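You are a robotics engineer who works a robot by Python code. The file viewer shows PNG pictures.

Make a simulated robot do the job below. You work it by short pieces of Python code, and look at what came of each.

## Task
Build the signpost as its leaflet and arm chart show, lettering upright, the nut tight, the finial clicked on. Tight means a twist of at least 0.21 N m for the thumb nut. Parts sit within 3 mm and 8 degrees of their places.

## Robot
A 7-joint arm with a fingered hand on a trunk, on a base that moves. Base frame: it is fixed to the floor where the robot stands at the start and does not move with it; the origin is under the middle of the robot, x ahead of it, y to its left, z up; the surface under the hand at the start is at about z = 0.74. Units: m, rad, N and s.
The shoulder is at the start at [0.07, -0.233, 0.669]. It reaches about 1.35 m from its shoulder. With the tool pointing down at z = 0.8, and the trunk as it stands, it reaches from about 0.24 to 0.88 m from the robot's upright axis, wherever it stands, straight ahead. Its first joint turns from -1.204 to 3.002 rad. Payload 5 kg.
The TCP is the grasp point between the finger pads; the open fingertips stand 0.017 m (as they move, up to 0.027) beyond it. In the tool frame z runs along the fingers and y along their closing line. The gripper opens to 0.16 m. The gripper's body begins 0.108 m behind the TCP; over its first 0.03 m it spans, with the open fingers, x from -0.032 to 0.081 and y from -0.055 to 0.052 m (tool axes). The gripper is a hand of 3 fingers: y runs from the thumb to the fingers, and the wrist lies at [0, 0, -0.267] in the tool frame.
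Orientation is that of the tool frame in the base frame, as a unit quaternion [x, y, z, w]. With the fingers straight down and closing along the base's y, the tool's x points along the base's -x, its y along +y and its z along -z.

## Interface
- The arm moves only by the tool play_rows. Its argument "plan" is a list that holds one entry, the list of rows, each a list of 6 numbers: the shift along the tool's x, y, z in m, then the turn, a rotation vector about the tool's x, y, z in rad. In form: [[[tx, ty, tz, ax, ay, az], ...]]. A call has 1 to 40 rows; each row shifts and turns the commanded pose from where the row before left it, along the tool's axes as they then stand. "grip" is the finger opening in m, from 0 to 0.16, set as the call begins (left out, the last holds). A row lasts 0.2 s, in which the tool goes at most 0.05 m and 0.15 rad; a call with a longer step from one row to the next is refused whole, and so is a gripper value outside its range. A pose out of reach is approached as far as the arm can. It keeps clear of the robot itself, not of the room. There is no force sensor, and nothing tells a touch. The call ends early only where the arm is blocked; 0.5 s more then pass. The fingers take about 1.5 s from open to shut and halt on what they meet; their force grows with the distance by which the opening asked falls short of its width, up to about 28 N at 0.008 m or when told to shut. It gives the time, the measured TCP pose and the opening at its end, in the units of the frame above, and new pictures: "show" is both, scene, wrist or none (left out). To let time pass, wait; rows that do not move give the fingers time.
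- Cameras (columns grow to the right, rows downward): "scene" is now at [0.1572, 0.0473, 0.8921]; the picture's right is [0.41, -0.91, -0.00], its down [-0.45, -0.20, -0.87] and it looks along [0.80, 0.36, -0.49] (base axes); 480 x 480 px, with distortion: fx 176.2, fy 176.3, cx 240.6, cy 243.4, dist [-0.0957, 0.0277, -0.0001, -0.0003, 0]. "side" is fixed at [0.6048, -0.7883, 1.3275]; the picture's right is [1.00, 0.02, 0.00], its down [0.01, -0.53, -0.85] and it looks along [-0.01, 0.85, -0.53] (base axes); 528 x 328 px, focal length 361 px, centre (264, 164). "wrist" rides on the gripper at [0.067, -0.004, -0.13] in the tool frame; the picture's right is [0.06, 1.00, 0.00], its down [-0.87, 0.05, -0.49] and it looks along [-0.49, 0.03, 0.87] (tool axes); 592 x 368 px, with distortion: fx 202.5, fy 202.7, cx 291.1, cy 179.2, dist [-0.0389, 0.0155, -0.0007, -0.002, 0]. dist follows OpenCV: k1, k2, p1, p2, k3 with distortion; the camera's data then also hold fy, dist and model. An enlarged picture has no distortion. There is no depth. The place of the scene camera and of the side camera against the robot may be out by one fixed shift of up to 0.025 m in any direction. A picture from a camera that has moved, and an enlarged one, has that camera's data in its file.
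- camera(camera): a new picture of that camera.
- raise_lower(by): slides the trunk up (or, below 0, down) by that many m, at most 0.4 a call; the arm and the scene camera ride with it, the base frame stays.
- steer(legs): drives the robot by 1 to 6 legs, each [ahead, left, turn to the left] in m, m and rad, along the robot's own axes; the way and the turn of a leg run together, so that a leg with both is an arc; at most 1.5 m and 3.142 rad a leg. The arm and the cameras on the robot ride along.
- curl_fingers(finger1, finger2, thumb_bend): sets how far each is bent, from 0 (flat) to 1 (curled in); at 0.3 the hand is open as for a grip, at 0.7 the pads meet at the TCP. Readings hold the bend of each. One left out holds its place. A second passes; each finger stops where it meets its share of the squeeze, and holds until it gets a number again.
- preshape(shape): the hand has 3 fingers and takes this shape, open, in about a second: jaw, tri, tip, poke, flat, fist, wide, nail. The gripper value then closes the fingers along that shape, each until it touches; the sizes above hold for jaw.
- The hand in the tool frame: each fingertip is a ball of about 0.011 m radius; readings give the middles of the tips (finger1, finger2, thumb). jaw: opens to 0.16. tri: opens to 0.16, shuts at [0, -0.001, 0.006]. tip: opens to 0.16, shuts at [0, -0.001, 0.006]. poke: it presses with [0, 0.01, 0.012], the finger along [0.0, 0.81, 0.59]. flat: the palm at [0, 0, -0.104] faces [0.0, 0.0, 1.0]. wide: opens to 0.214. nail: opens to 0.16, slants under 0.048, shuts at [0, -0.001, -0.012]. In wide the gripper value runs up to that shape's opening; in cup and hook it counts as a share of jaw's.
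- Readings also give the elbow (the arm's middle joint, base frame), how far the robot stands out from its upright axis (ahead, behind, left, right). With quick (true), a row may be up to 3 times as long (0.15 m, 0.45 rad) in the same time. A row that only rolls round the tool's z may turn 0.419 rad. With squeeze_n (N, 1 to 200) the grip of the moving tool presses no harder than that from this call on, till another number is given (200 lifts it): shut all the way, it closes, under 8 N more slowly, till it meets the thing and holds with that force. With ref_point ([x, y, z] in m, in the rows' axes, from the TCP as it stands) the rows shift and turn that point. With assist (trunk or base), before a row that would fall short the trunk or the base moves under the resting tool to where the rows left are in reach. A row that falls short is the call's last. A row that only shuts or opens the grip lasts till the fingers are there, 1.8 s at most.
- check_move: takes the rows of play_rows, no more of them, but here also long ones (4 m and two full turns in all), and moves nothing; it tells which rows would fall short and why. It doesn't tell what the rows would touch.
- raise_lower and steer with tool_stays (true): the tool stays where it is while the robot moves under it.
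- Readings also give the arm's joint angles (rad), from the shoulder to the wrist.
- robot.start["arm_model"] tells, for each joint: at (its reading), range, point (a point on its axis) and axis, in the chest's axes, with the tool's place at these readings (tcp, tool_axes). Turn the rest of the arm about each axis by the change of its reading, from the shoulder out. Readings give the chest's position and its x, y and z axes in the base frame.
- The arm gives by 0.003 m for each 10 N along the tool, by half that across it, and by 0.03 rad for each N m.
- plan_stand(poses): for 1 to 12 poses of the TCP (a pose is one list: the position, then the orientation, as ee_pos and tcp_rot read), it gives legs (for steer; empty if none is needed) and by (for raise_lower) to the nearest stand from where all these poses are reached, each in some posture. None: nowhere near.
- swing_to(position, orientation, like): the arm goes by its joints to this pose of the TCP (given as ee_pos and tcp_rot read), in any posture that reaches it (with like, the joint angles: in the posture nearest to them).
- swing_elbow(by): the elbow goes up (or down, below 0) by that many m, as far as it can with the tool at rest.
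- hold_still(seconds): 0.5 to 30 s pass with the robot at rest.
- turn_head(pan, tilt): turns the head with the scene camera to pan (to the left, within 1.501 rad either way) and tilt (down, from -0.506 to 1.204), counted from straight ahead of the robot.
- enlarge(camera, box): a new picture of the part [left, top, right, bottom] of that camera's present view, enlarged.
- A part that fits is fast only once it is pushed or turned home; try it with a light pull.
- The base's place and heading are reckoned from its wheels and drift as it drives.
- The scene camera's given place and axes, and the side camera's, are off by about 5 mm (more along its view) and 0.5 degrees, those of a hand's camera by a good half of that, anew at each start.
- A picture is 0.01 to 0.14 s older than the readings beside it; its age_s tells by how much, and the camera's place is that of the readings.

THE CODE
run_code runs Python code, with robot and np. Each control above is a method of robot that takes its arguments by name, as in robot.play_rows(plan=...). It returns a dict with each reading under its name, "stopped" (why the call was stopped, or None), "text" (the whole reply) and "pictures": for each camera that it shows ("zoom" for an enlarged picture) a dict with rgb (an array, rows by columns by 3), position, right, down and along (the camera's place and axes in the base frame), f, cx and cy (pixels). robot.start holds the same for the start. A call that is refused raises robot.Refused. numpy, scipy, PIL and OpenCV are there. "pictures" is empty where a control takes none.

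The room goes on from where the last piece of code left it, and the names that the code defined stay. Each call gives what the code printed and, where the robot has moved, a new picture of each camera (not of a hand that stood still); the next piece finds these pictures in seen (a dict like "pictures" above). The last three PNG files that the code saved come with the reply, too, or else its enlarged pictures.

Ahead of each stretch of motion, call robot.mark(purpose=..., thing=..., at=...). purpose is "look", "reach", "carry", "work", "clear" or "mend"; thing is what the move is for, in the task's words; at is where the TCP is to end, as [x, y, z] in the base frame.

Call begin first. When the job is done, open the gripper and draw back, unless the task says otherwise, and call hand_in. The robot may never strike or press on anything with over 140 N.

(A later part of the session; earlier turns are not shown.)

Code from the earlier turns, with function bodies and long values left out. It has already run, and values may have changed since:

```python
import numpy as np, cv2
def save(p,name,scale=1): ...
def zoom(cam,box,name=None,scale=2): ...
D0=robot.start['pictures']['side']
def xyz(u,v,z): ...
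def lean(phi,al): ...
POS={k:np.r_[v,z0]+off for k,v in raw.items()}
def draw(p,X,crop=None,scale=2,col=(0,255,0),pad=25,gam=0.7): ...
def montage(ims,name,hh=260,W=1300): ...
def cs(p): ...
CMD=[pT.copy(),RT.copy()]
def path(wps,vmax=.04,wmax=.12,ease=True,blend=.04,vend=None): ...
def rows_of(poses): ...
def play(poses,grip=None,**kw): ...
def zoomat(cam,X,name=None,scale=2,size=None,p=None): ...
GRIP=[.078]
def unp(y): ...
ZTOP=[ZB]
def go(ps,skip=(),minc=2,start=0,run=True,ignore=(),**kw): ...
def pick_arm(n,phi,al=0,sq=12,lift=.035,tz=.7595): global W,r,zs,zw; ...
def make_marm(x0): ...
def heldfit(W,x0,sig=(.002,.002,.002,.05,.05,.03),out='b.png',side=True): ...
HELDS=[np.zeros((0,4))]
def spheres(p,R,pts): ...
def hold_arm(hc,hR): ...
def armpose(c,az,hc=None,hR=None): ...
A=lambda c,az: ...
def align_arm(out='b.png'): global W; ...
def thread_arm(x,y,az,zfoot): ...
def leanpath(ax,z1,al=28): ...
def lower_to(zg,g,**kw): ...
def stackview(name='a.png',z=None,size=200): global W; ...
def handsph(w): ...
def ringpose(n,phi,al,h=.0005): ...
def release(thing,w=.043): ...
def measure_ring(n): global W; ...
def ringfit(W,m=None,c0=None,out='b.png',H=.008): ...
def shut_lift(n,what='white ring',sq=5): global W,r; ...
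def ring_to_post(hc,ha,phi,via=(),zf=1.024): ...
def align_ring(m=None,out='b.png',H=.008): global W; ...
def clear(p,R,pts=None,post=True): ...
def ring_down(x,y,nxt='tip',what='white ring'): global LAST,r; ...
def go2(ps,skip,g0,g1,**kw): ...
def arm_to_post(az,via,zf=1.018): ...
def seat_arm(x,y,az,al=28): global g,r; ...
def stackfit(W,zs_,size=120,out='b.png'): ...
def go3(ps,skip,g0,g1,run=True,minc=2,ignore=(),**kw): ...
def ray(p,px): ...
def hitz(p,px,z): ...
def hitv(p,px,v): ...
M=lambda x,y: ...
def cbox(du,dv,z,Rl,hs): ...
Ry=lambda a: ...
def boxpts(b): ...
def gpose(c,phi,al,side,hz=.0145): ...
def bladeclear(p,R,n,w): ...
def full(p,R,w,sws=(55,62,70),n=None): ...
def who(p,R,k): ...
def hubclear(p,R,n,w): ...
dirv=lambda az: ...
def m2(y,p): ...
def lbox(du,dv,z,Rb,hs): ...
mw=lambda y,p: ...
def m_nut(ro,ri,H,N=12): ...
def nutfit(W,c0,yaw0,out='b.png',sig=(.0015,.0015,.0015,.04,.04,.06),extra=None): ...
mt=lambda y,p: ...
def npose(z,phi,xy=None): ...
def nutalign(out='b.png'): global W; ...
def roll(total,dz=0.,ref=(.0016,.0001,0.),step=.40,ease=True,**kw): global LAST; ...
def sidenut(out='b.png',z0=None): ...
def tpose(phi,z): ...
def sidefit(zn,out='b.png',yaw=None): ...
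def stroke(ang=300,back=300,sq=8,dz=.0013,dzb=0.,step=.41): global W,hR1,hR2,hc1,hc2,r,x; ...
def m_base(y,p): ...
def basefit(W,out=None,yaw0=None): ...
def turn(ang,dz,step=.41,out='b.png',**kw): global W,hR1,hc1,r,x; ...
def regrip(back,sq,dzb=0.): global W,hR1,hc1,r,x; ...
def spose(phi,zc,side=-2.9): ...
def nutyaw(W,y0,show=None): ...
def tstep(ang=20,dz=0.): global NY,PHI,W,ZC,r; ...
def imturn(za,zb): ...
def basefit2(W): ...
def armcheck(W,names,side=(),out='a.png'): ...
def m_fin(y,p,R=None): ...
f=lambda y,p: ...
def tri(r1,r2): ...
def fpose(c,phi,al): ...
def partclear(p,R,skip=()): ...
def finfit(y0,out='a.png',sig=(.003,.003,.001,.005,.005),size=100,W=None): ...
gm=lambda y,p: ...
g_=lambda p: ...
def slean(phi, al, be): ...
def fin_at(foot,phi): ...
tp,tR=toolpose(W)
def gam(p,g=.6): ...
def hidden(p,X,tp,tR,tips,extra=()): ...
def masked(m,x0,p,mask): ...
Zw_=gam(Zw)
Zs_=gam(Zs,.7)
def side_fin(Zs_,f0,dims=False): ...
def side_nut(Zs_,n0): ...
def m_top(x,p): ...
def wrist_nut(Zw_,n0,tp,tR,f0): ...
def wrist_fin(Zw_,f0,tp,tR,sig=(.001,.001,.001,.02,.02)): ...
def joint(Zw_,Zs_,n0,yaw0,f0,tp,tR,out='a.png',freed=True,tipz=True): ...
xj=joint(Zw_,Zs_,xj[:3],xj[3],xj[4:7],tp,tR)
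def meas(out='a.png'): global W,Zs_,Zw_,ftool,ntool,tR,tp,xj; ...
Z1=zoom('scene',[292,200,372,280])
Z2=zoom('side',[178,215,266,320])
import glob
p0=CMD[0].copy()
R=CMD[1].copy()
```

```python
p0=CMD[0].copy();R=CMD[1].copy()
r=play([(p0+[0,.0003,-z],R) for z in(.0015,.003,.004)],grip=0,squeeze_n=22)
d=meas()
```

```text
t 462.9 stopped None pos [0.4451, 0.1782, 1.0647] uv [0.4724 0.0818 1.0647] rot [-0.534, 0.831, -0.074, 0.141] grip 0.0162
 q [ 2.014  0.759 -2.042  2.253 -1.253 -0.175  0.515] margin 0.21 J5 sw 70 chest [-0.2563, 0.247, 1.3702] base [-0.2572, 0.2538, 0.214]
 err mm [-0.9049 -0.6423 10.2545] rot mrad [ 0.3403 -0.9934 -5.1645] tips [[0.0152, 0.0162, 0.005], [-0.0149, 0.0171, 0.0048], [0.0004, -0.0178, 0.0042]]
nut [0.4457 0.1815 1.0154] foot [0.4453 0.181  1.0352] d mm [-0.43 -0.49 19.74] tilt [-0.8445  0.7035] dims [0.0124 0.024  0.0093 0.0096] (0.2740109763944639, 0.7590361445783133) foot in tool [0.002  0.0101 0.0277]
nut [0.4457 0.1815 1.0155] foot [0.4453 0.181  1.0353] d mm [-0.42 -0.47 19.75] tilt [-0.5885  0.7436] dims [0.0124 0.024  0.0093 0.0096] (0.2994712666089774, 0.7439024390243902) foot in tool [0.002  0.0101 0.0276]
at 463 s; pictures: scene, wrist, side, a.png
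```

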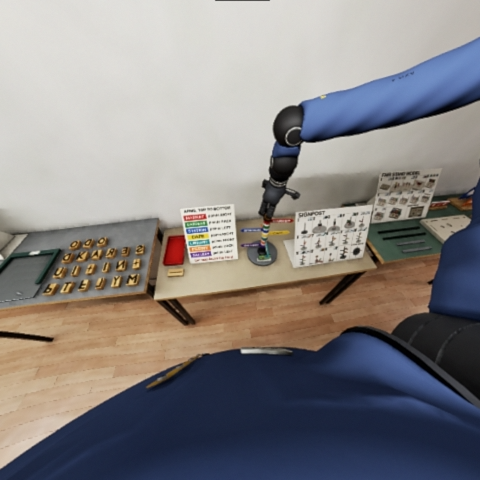

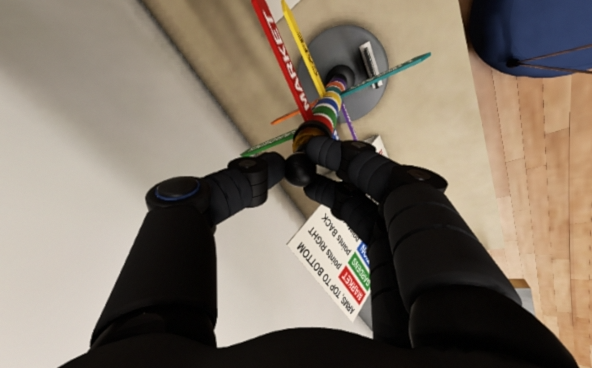

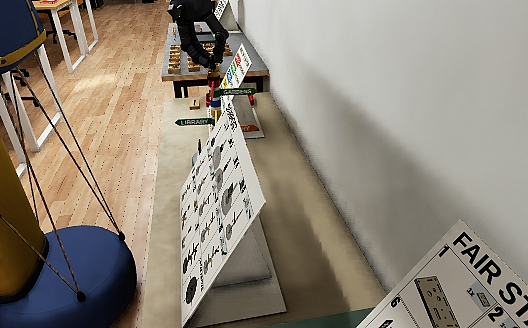

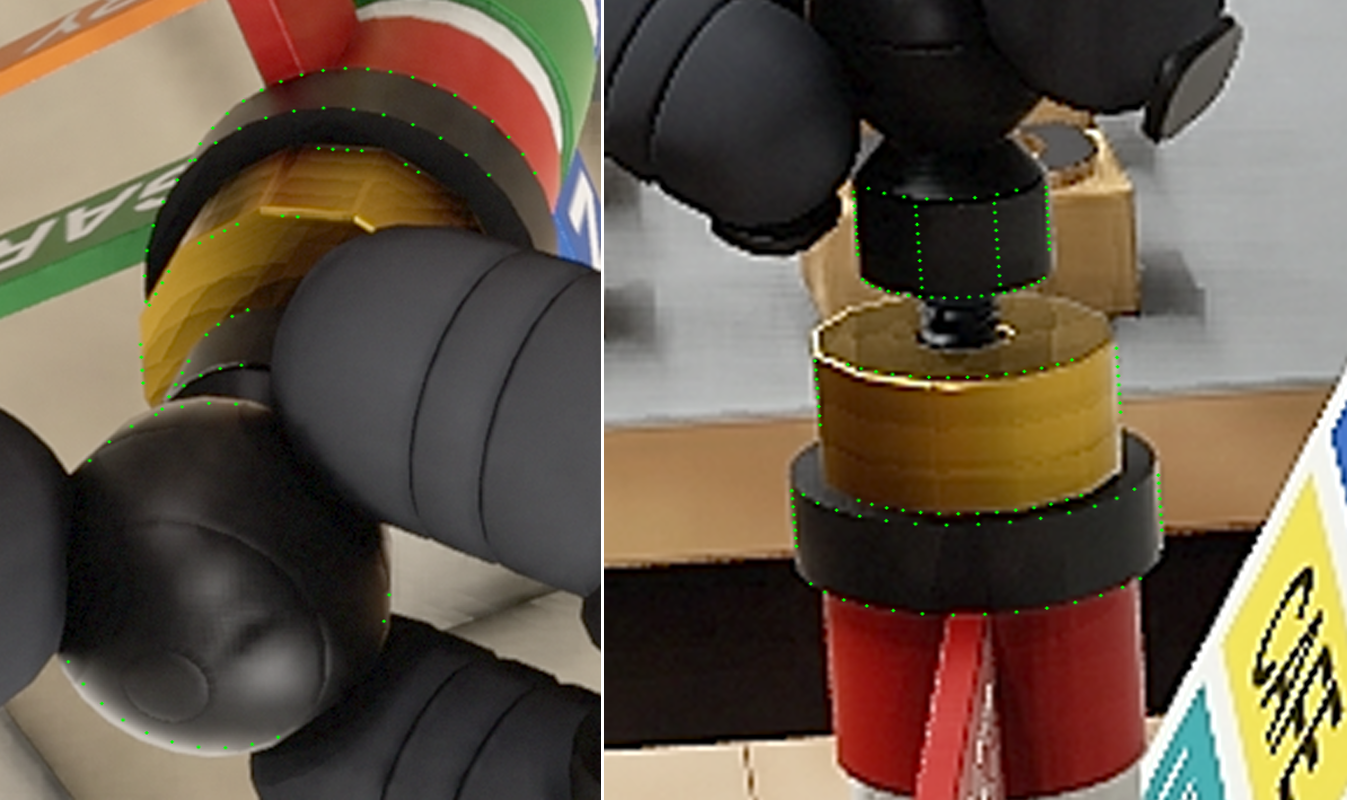

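```python
p0=CMD[0].copy();R=CMD[1].copy();print(p0)
robot.mark(purpose='work',thing='finial',at=[float(p0[0]),float(p0[1]),1.069])
r=play([(np.r_[p0[0],p0[1]-.0003,z],R) for z in(1.059,1.0625,1.0645)])
p0=CMD[0].copy()
r=play([(np.r_[p0[:2],z],R) for z in(1.0648,1.0655,1.067,1.0685,1.0695)],grip=0,squeeze_n=2.5)
d=meas()
```

```text
[0.446  0.1788 1.0544]
t 463.7 stopped None pos [0.4442, 0.1775, 1.0661] uv [0.4714 0.0813 1.0661] rot [-0.534, 0.831, -0.072, 0.138] grip 0.0147
 q [ 2.018  0.761 -2.037  2.255 -1.258 -0.164  0.515] margin 0.21 J5 sw 71 chest [-0.2545, 0.2465, 1.37] base [-0.2572, 0.2538, 0.214]
 err mm [-1.8049 -1.0423  1.6   ] rot mrad [ 0.4419  6.1253 -5.0458] tips [[0.0155, 0.0175, 0.0057], [-0.0151, 0.0178, 0.0061], [-0.0002, -0.0173, 0.0035]]
t 465.1 stopped None pos [0.4462, 0.177, 1.0704] uv [0.4732 0.0804 1.0704] rot [-0.534, 0.831, -0.072, 0.138] grip 0.0144
 q [ 2.021  0.761 -2.033  2.257 -1.262 -0.159  0.515] margin 0.20 J5 sw 71 chest [-0.253, 0.246, 1.3693] base [-0.2572, 0.2538, 0.214]
 err mm [ 0.1951 -1.5423  0.9   ] rot mrad [ 0.4419  6.1253 -5.0458] tips [[0.0153, 0.0192, 0.0062], [-0.0143, 0.0211, 0.007], [-0.0007, -0.0179, 0.0051]]
nut [0.4447 0.1808 1.0163] foot [0.4446 0.1802 1.0361] d mm [-0.03 -0.57 19.83] tilt [-0.9027 -0.3257] dims [0.0124 0.024  0.0093 0.0096] (0.34000032593674184, 0.7642585551330798) foot in tool [0.0021 0.0117 0.0317]
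nut [0.4446 0.1807 1.0166] foot [0.4445 0.1801 1.0365] d mm [-0.06 -0.57 19.87] tilt [-0.5016 -0.4494] dims [0.0124 0.024  0.0093 0.0096] (0.33613685432242557, 0.7366412213740458) foot in tool [0.0022 0.0117 0.0313]
at 465 s; pictures: scene, wrist, side, a.png
```

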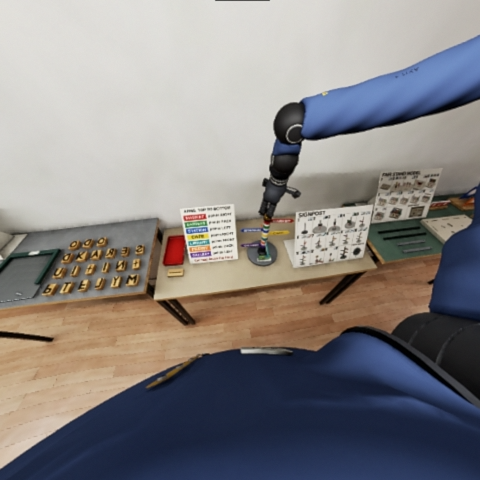

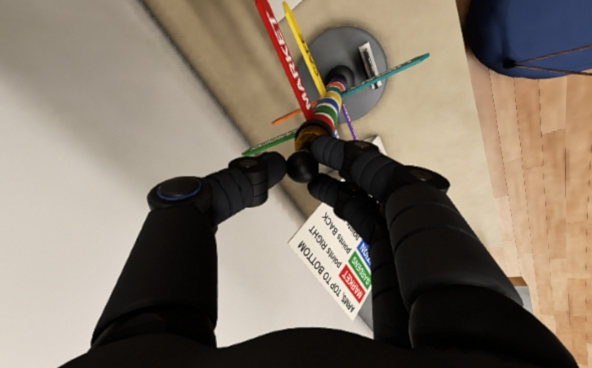

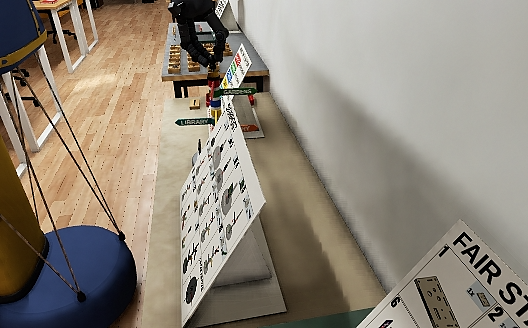

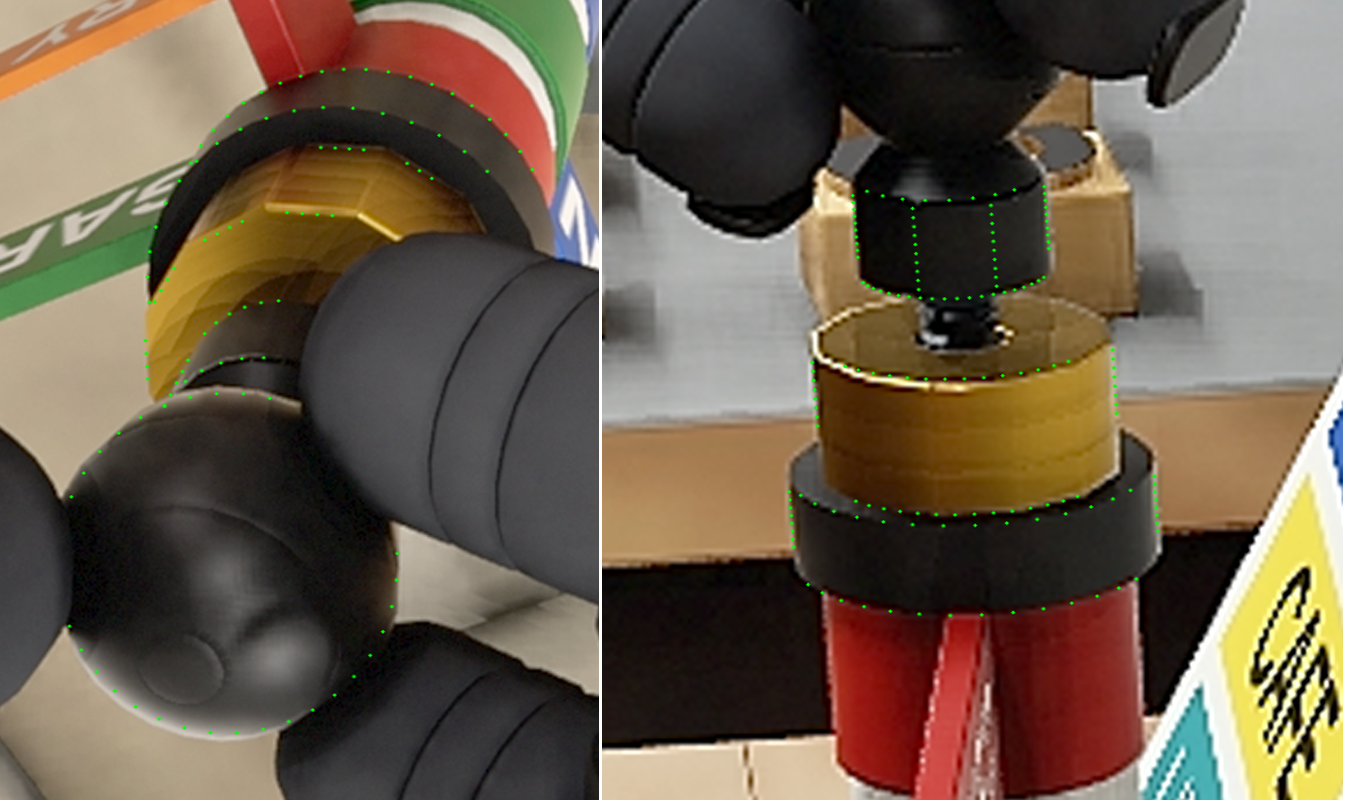

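```python
p0=CMD[0].copy();R=CMD[1].copy()
r=play([(np.r_[p0[:2],z],R) for z in(1.0697,1.0705,1.0715)],grip=0,squeeze_n=5)
d=meas()
```

```text
t 465.9 stopped None pos [0.4446, 0.1772, 1.0702] uv [0.4717 0.0809 1.0702] rot [-0.534, 0.831, -0.072, 0.138] grip 0.0137
 q [ 2.023  0.761 -2.032  2.257 -1.264 -0.155  0.517] margin 0.20 J5 sw 71 chest [-0.2531, 0.2458, 1.3694] base [-0.2572, 0.2538, 0.214]
 err mm [-1.4049 -1.3423 -1.3   ] rot mrad [ 0.4419  6.1253 -5.0458] tips [[0.0153, 0.0192, 0.0062], [-0.0156, 0.0198, 0.0075], [0.0005, -0.0166, 0.0047]]
nut [0.4463 0.1811 1.0146] foot [0.4457 0.1793 1.0436] d mm [-0.54 -1.75 29.  ] tilt [ 4.5586 -6.0116] dims [0.0124 0.024  0.0093 0.0096] (0.5382614861164492, 0.6174242424242424) foot in tool [0.0022 0.0093 0.0257]
nut [0.4461 0.1809 1.0151] foot [0.4446 0.178  1.0443] d mm [-1.5  -2.95 29.23] tilt [-0.8996  1.9787] dims [0.0124 0.024  0.0093 0.0096] (0.5089936164452361, 0.6390977443609023) foot in tool [0.0038 0.0095 0.0247]
at 466 s; pictures: scene, wrist, side, a.png
```

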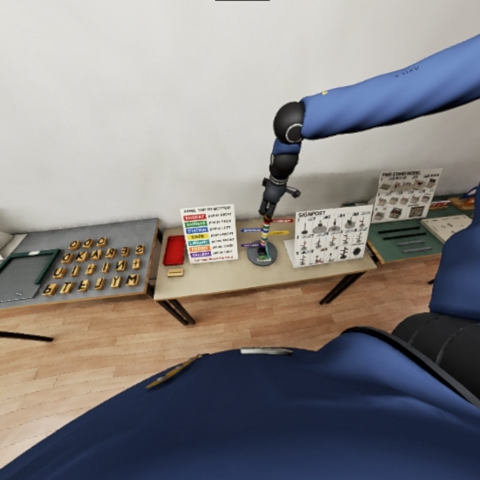

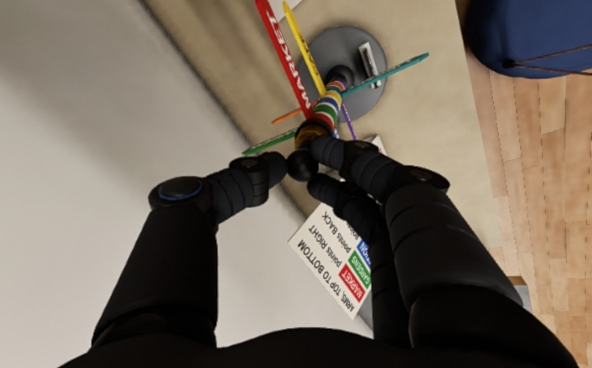

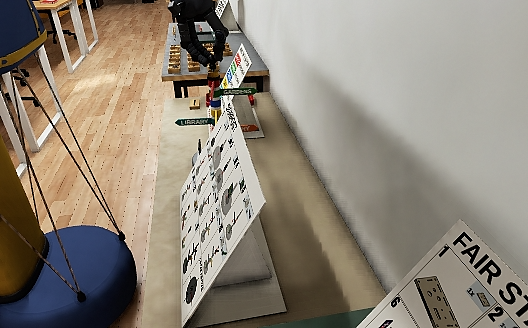

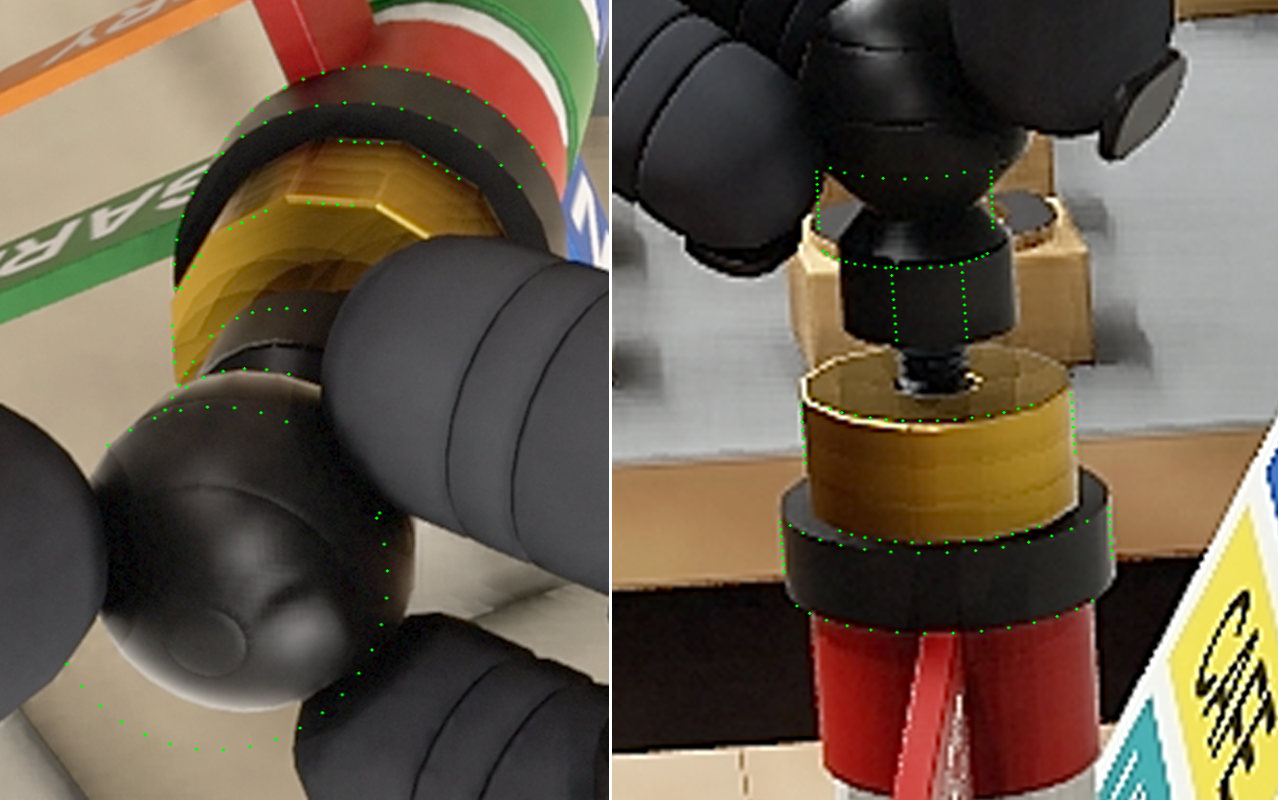

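```python
n0=np.array([.446,.181,1.015])
x=joint(Zw_,Zs_,n0,xj[3],n0+[0,-.0004,.0198],tp,tR,freed=False,out=None);xj=joint(Zw_,Zs_,x[:3],x[3],x[4:7],tp,tR,freed=False)
HELDS[0]=np.zeros((0,4));ZTOP[0]=1.072;POS['post'][:2]=[.4456,.1807]
R1=lean(235,6);pe=xyz(.40,-.03,1.17);Re=lean(235,0)
ps=path([(CMD[0]+[0,0,.045],CMD[1].copy()),(pe,Re)],vmax=.035,blend=.025,vend=.012)
GRIP[0]=.05;r=go(ps,run=False);print(robot.check_move(plan=[rows_of(ps)])['text'][:200])
for p,R in ps:print(np.round(p,3))
```

```text
nut [0.4459 0.1808 1.0156] foot [0.4459 0.1803 1.0355] d mm [-0.02 -0.49 19.84] tilt [-0.8281  0.4187] dims [0.0124 0.024  0.0093 0.0096] (0.3301690964007798, 0.7701149425287356) foot in tool [0.0025 0.0117 0.0335]
nut [0.4459 0.1808 1.0157] foot [0.4459 0.1803 1.0355] d mm [-0.03 -0.49 19.84] tilt [-0.8228  0.4173] dims [0.0124 0.024  0.0093 0.0096] (0.3376770493539606, 0.7701149425287356) foot in tool [0.0025 0.0117 0.0335]
rows 8 margin 0.01 J5 row 7 err 0.0000 {'leaf': (134, 0), 'chart': (175, 0), 'tray': (481, 0), 'plates': (333, 0), 'fair': (601, 7), 'green': (601, 7), 'wall': (231, 0), 'post': (25, 0)} end q [ 2.21  0.98 -2.01  2.2  -1.46  0.34  0.21] sw 79
 parts ('none', 999) 0 stack ('stack', 8) 0
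NOT RUN, worst clearance 8
every row is in reach
fingertips at the last pose, as now bent (base frame): [[0.374, 0.047, 1.164], [0.384, 0.075, 1.164], [0.413, 0.047, 1.166]]
[0.446 0.179 1.085]
[0.445 0.177 1.11 ]
[0.438 0.157 1.126]
[0.428 0.132 1.137]
[0.418 0.106 1.148]
[0.408 0.08  1.159]
[0.401 0.063 1.166]
[0.397 0.054 1.17 ]
at 466 s; pictures: scene, wrist, side, a.png
```

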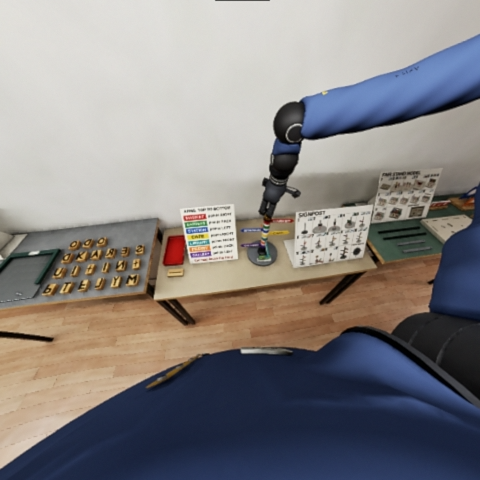

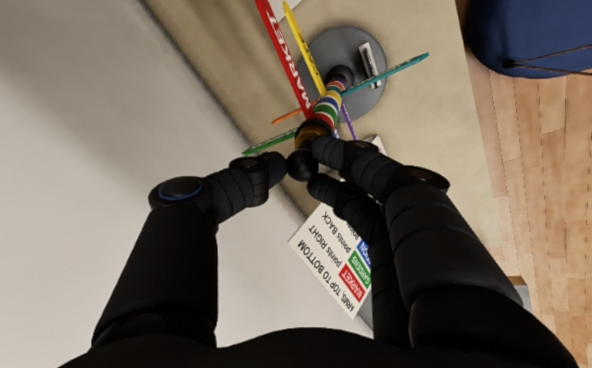

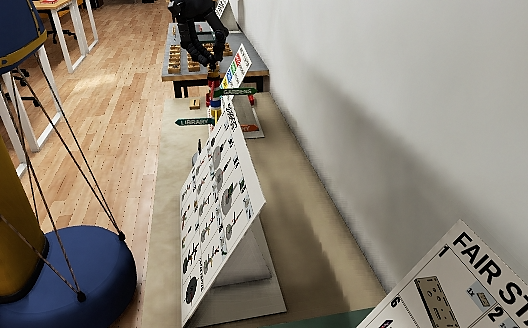

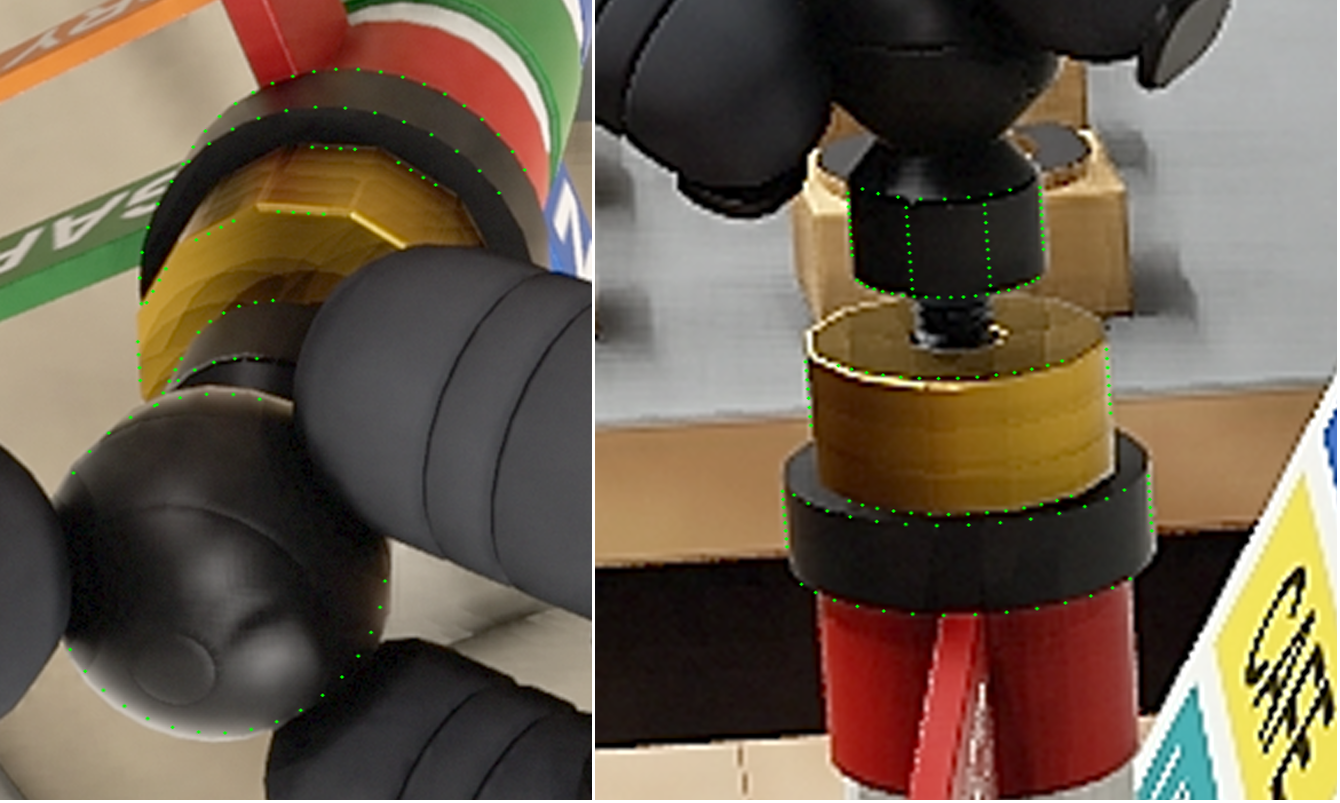

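```python
pe=xyz(.42,-.04,1.15);Re=lean(235,-2)
robot.mark(purpose='clear',thing='finial',at=[float(x) for x in pe])
ps=path([(CMD[0]+[0,0,.042],CMD[1].copy()),(pe,Re)],vmax=.035,blend=.02,vend=.012)
ps=[(CMD[0].copy(),CMD[1].copy()),(CMD[0]+[0,0,.001],CMD[1].copy()),(CMD[0]+[0,0,.005],CMD[1].copy())]+ps
GRIP[0]=.06;r=go(ps,start=3,minc=3,grip=.06,squeeze_n=20)
Z1=zoom('scene',[220,190,305,275]);Z2=zoom('side',[165,40,265,140]);Z3=zoom('wrist',[200,40,440,260])
save(Z1,'a.png',3);save(gam(Z2,.7),'b.png',3);save(gam(Z3,.7),'c.png',2)
```

```text
rows 10 margin 0.01 J5 row 9 err 0.0001 {'leaf': (125, 0), 'chart': (170, 0), 'tray': (470, 0), 'plates': (318, 0), 'fair': (580, 9), 'green': (579, 9), 'wall': (230, 3), 'post': (24, 0)} end q [ 2.17  0.95 -2.03  2.14 -1.46  0.31  0.17] sw 77
 parts ('none', 999) 0 stack ('stack', 13) 3
t 469.4 stopped None pos [0.4179, 0.0481, 1.1527] uv [ 0.4188 -0.0398  1.1527] rot [-0.552, 0.834, -0.008, -0.014] grip 0.0601
 q [ 2.293  0.913 -2.189  2.152 -1.361  0.342  0.178] margin 0.11 J5 sw 71 chest [-0.2526, 0.2454, 1.3704] base [-0.2572, 0.2538, 0.214]
 err mm [-1.2385 -0.097   2.7   ] rot mrad [ 3.3412  0.8749 -0.0578] tips [[0.0151, 0.0414, 0.0054], [-0.0159, 0.0408, 0.0073], [0.0002, -0.0422, 0.0048]]
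at 469 s; pictures: scene, wrist, side, a.png, b.png, c.png
```

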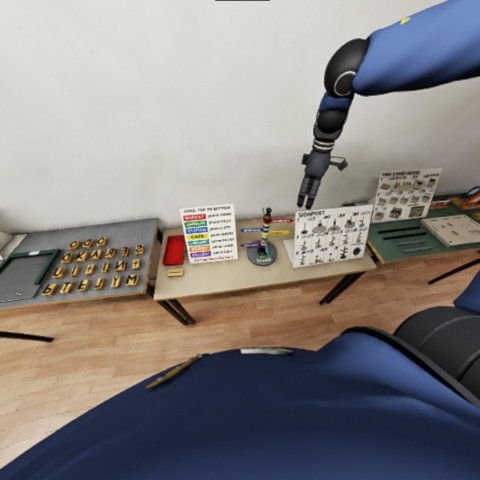

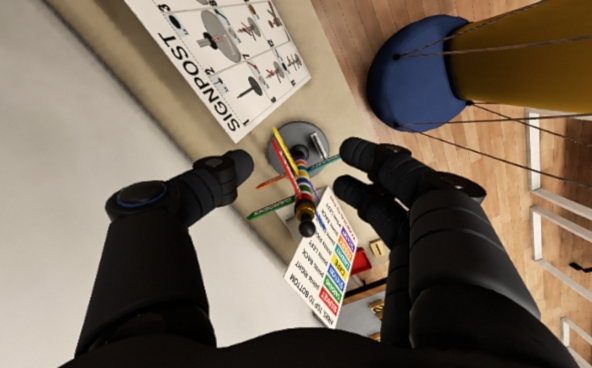

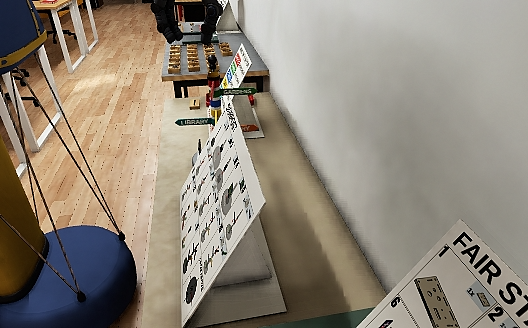

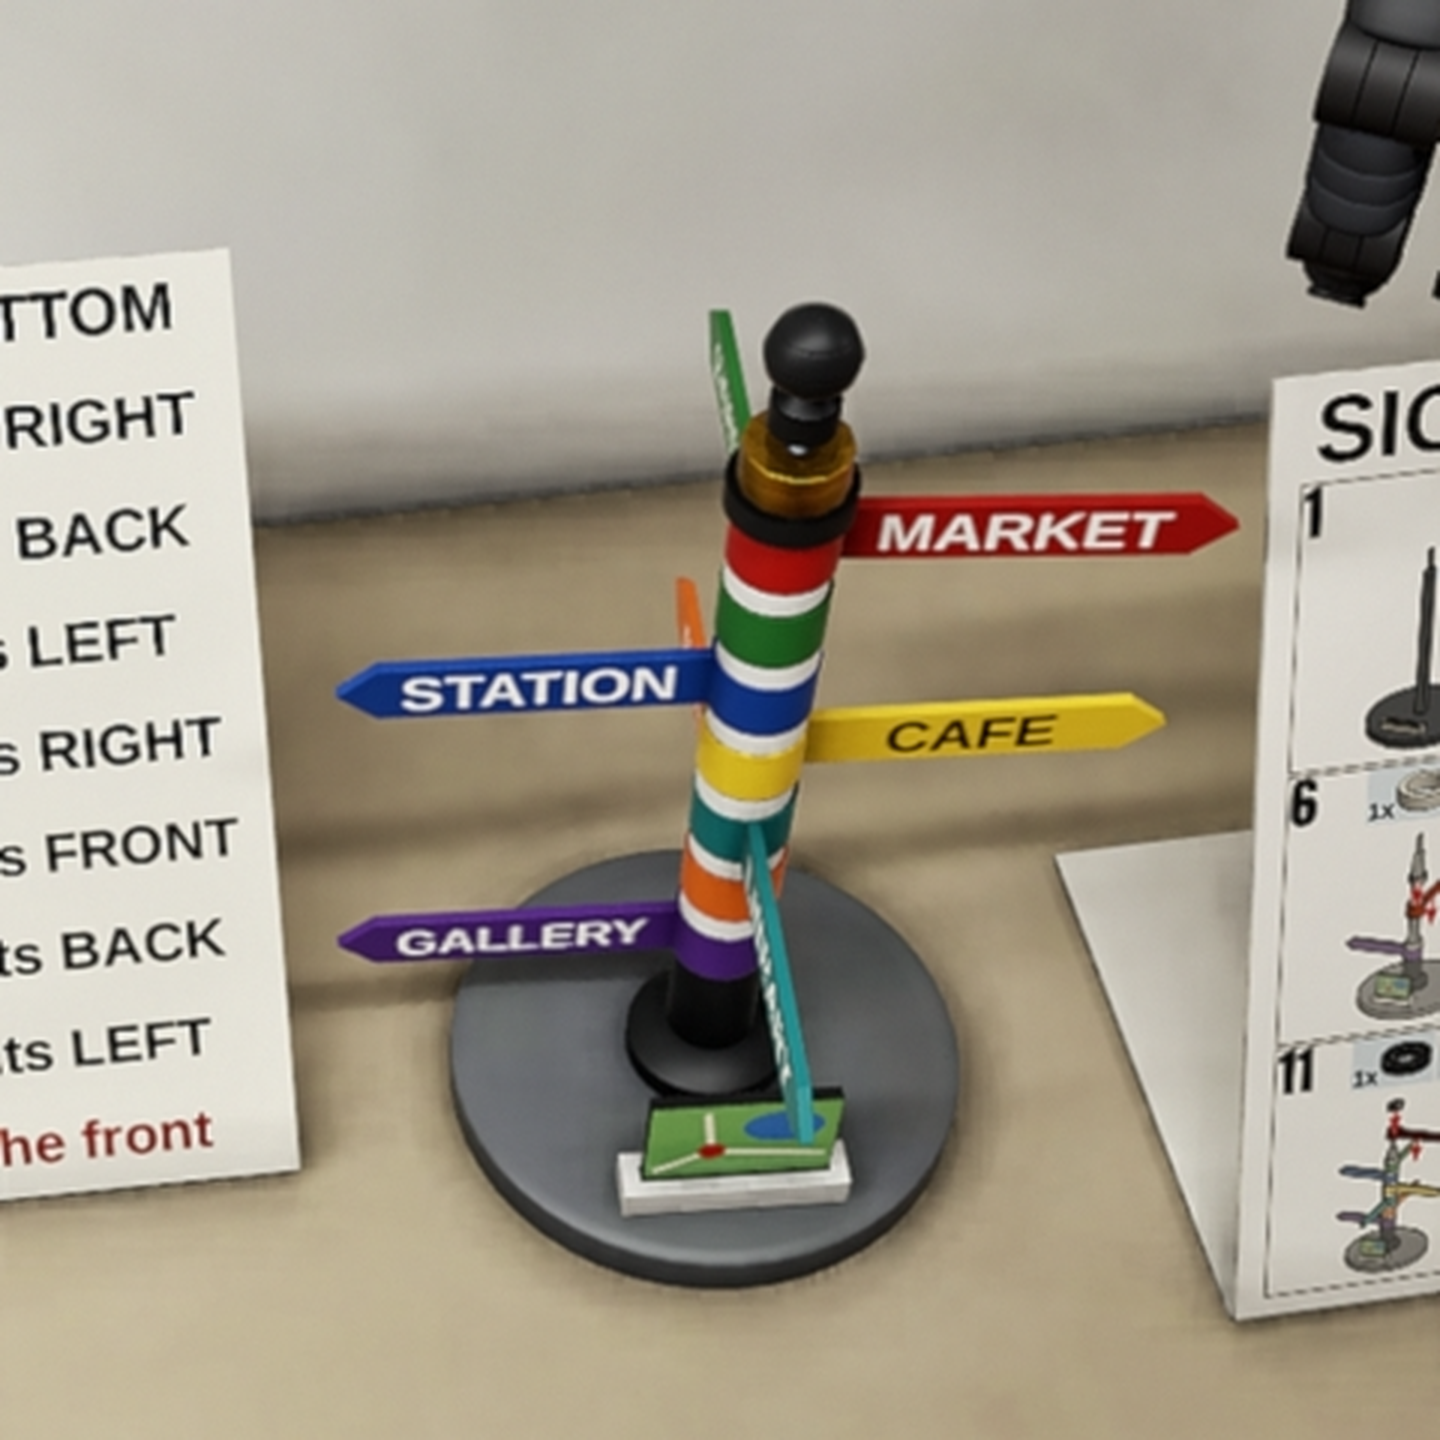

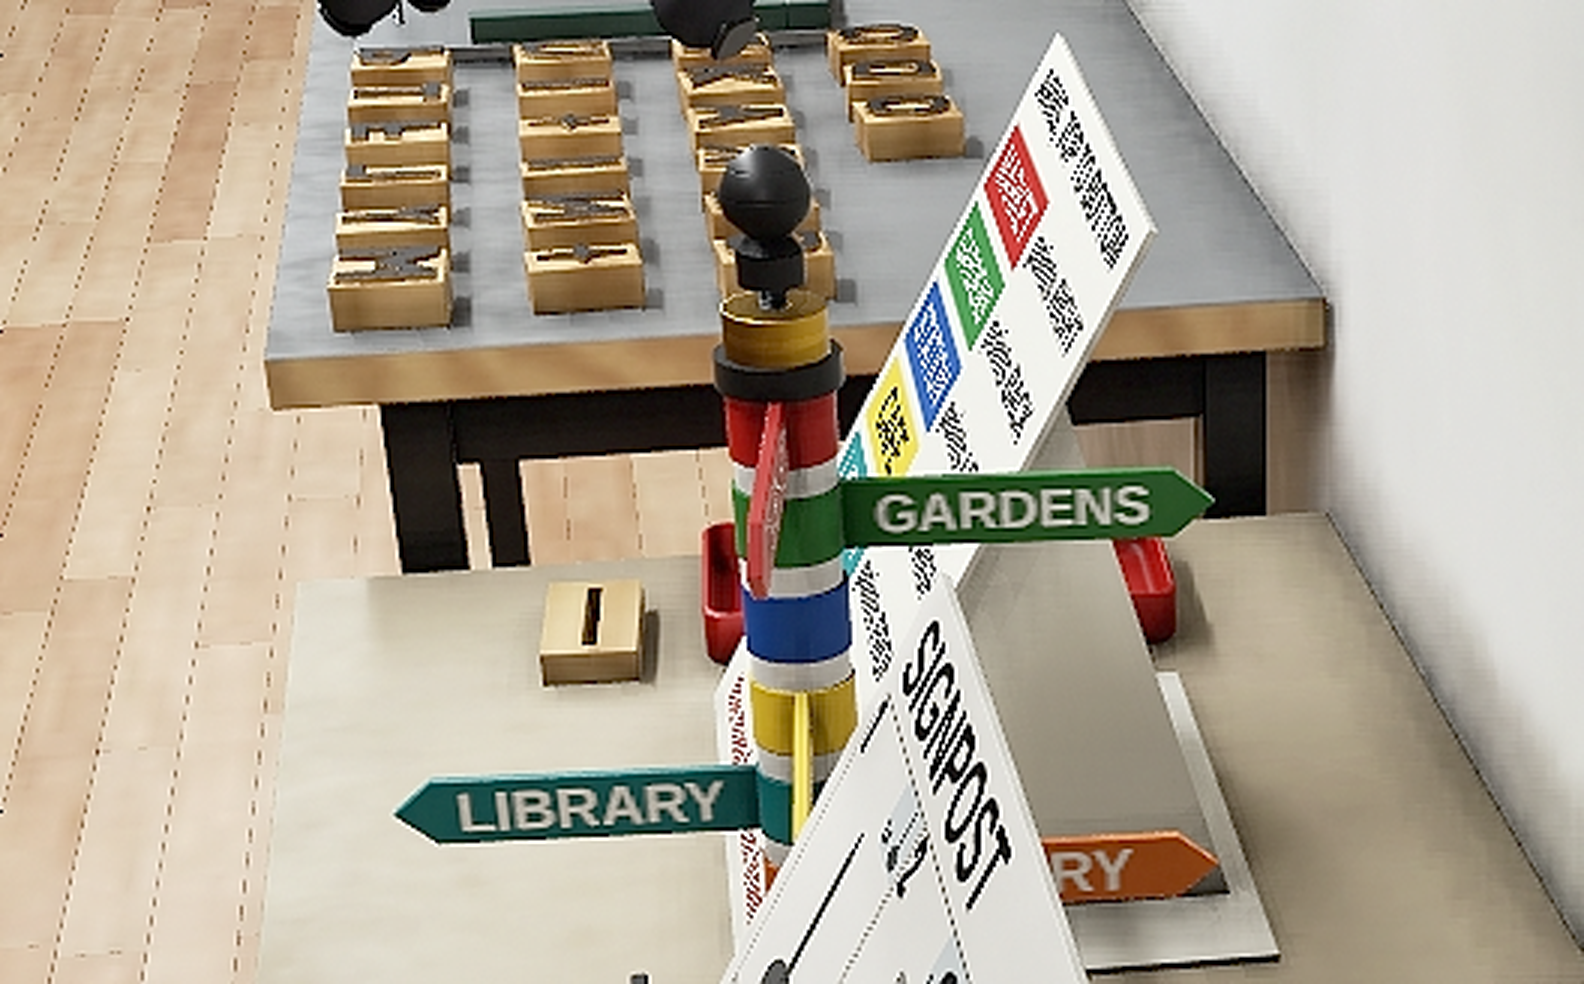

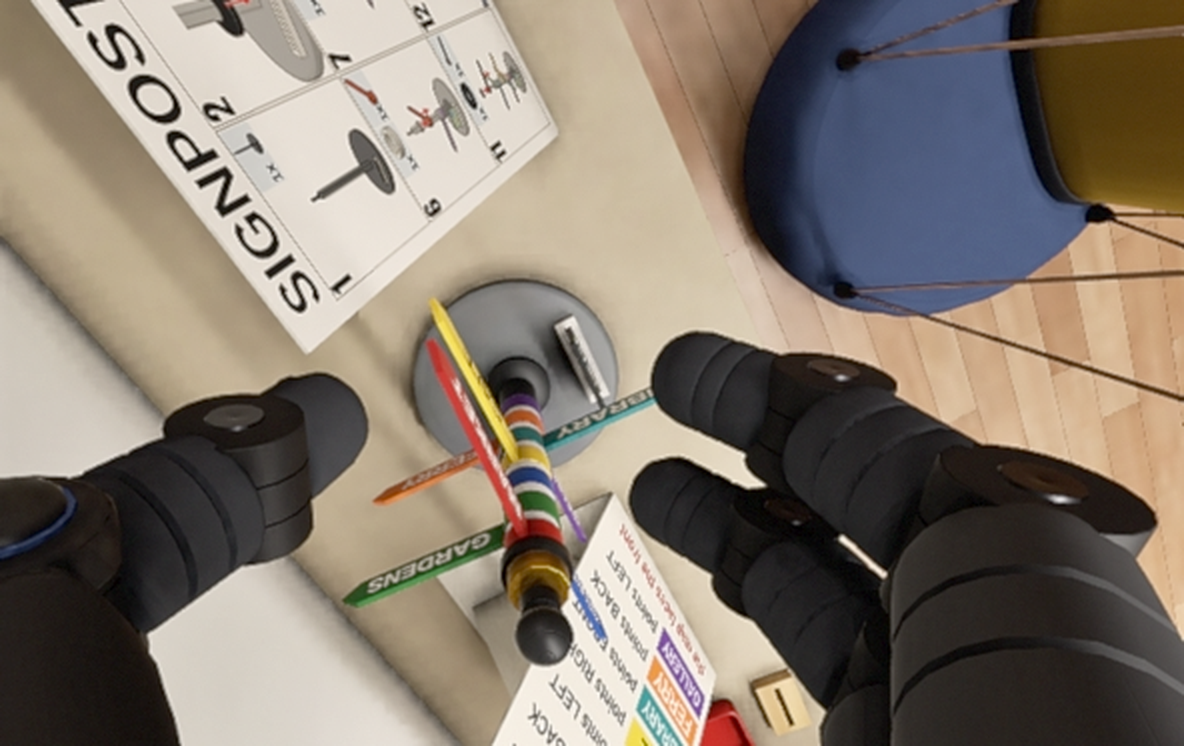

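```python
Z1=zoom('scene',[170,195,300,275]);save(Z1,'a.png',3)
Zs_=gam(cs(zoomat('side',np.r_[xj[:2],1.035],p=cs(D0))),.7)
cf,y,q,Xf,rt=side_fin(Zs_,np.r_[xj[:2],1.0355]);cn,y2,q2,Xn=side_nut(Zs_,np.r_[xj[:2],1.0157])
print('finial foot over nut foot, mm',(cf-cn)*1000,q,q2)
montage([draw(Zs_,np.vstack([Xf,Xn]),True,gam=1,pad=70,scale=4)],'b.png',hh=700)
```

```text
finial foot over nut foot, mm [-0.2193 -0.0338 19.5821] (0.24908898425231235, 0.8541666666666666) (0.39313196302786313, 0.71875)
at 469 s; pictures: a.png, b.png
```

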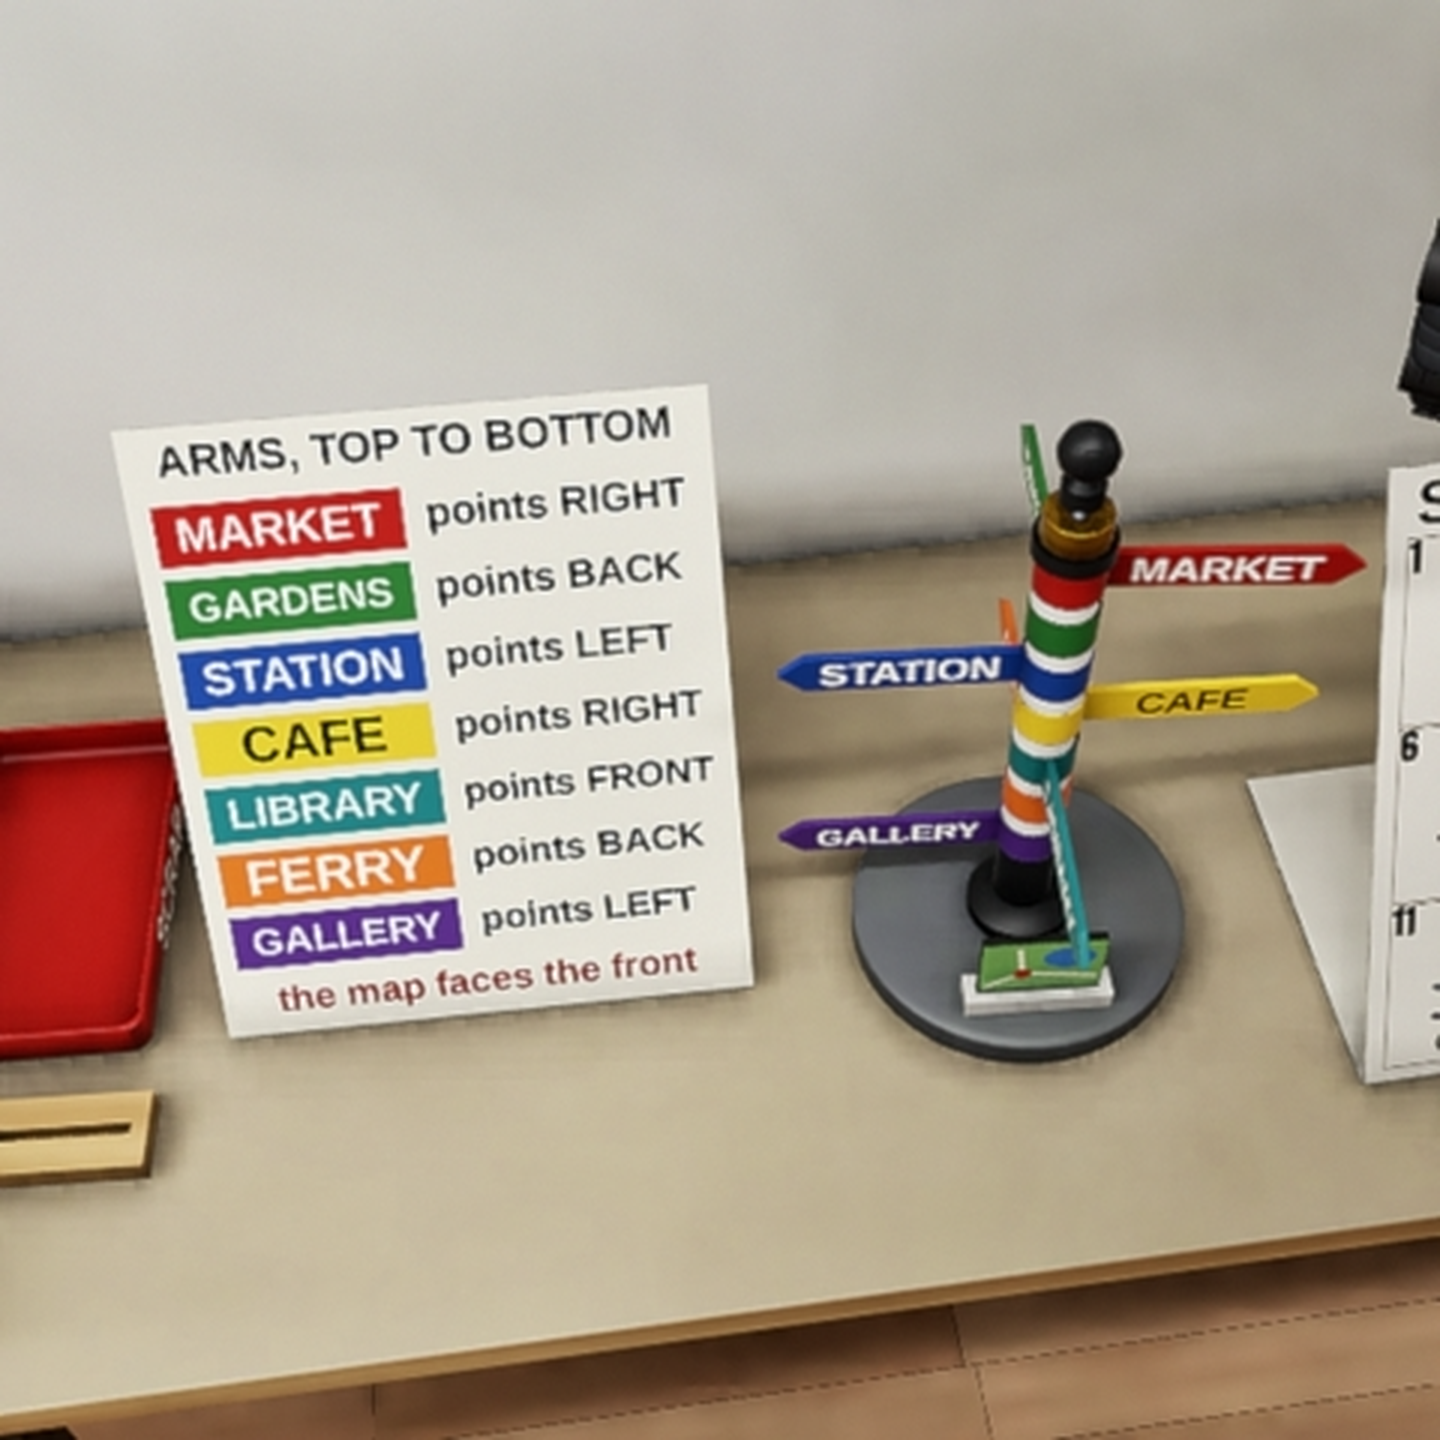

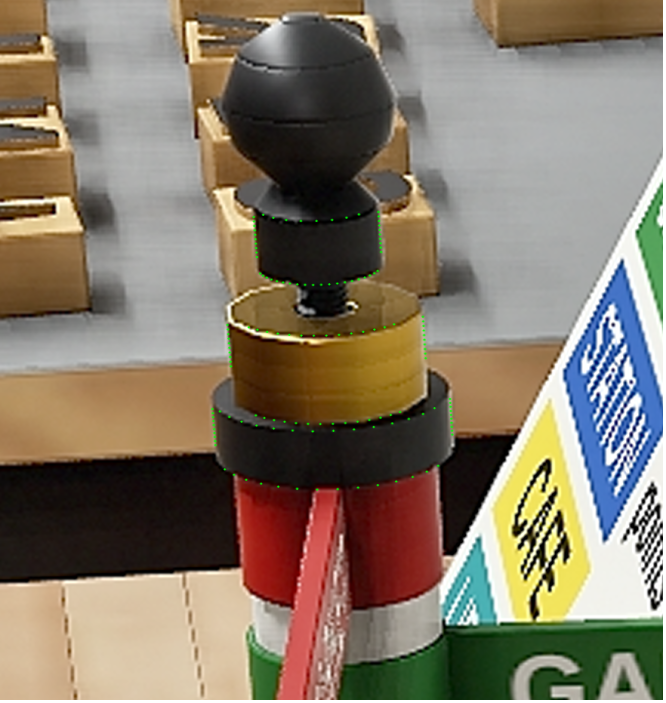

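Request:
hand_in()

```text
Handed in.
```

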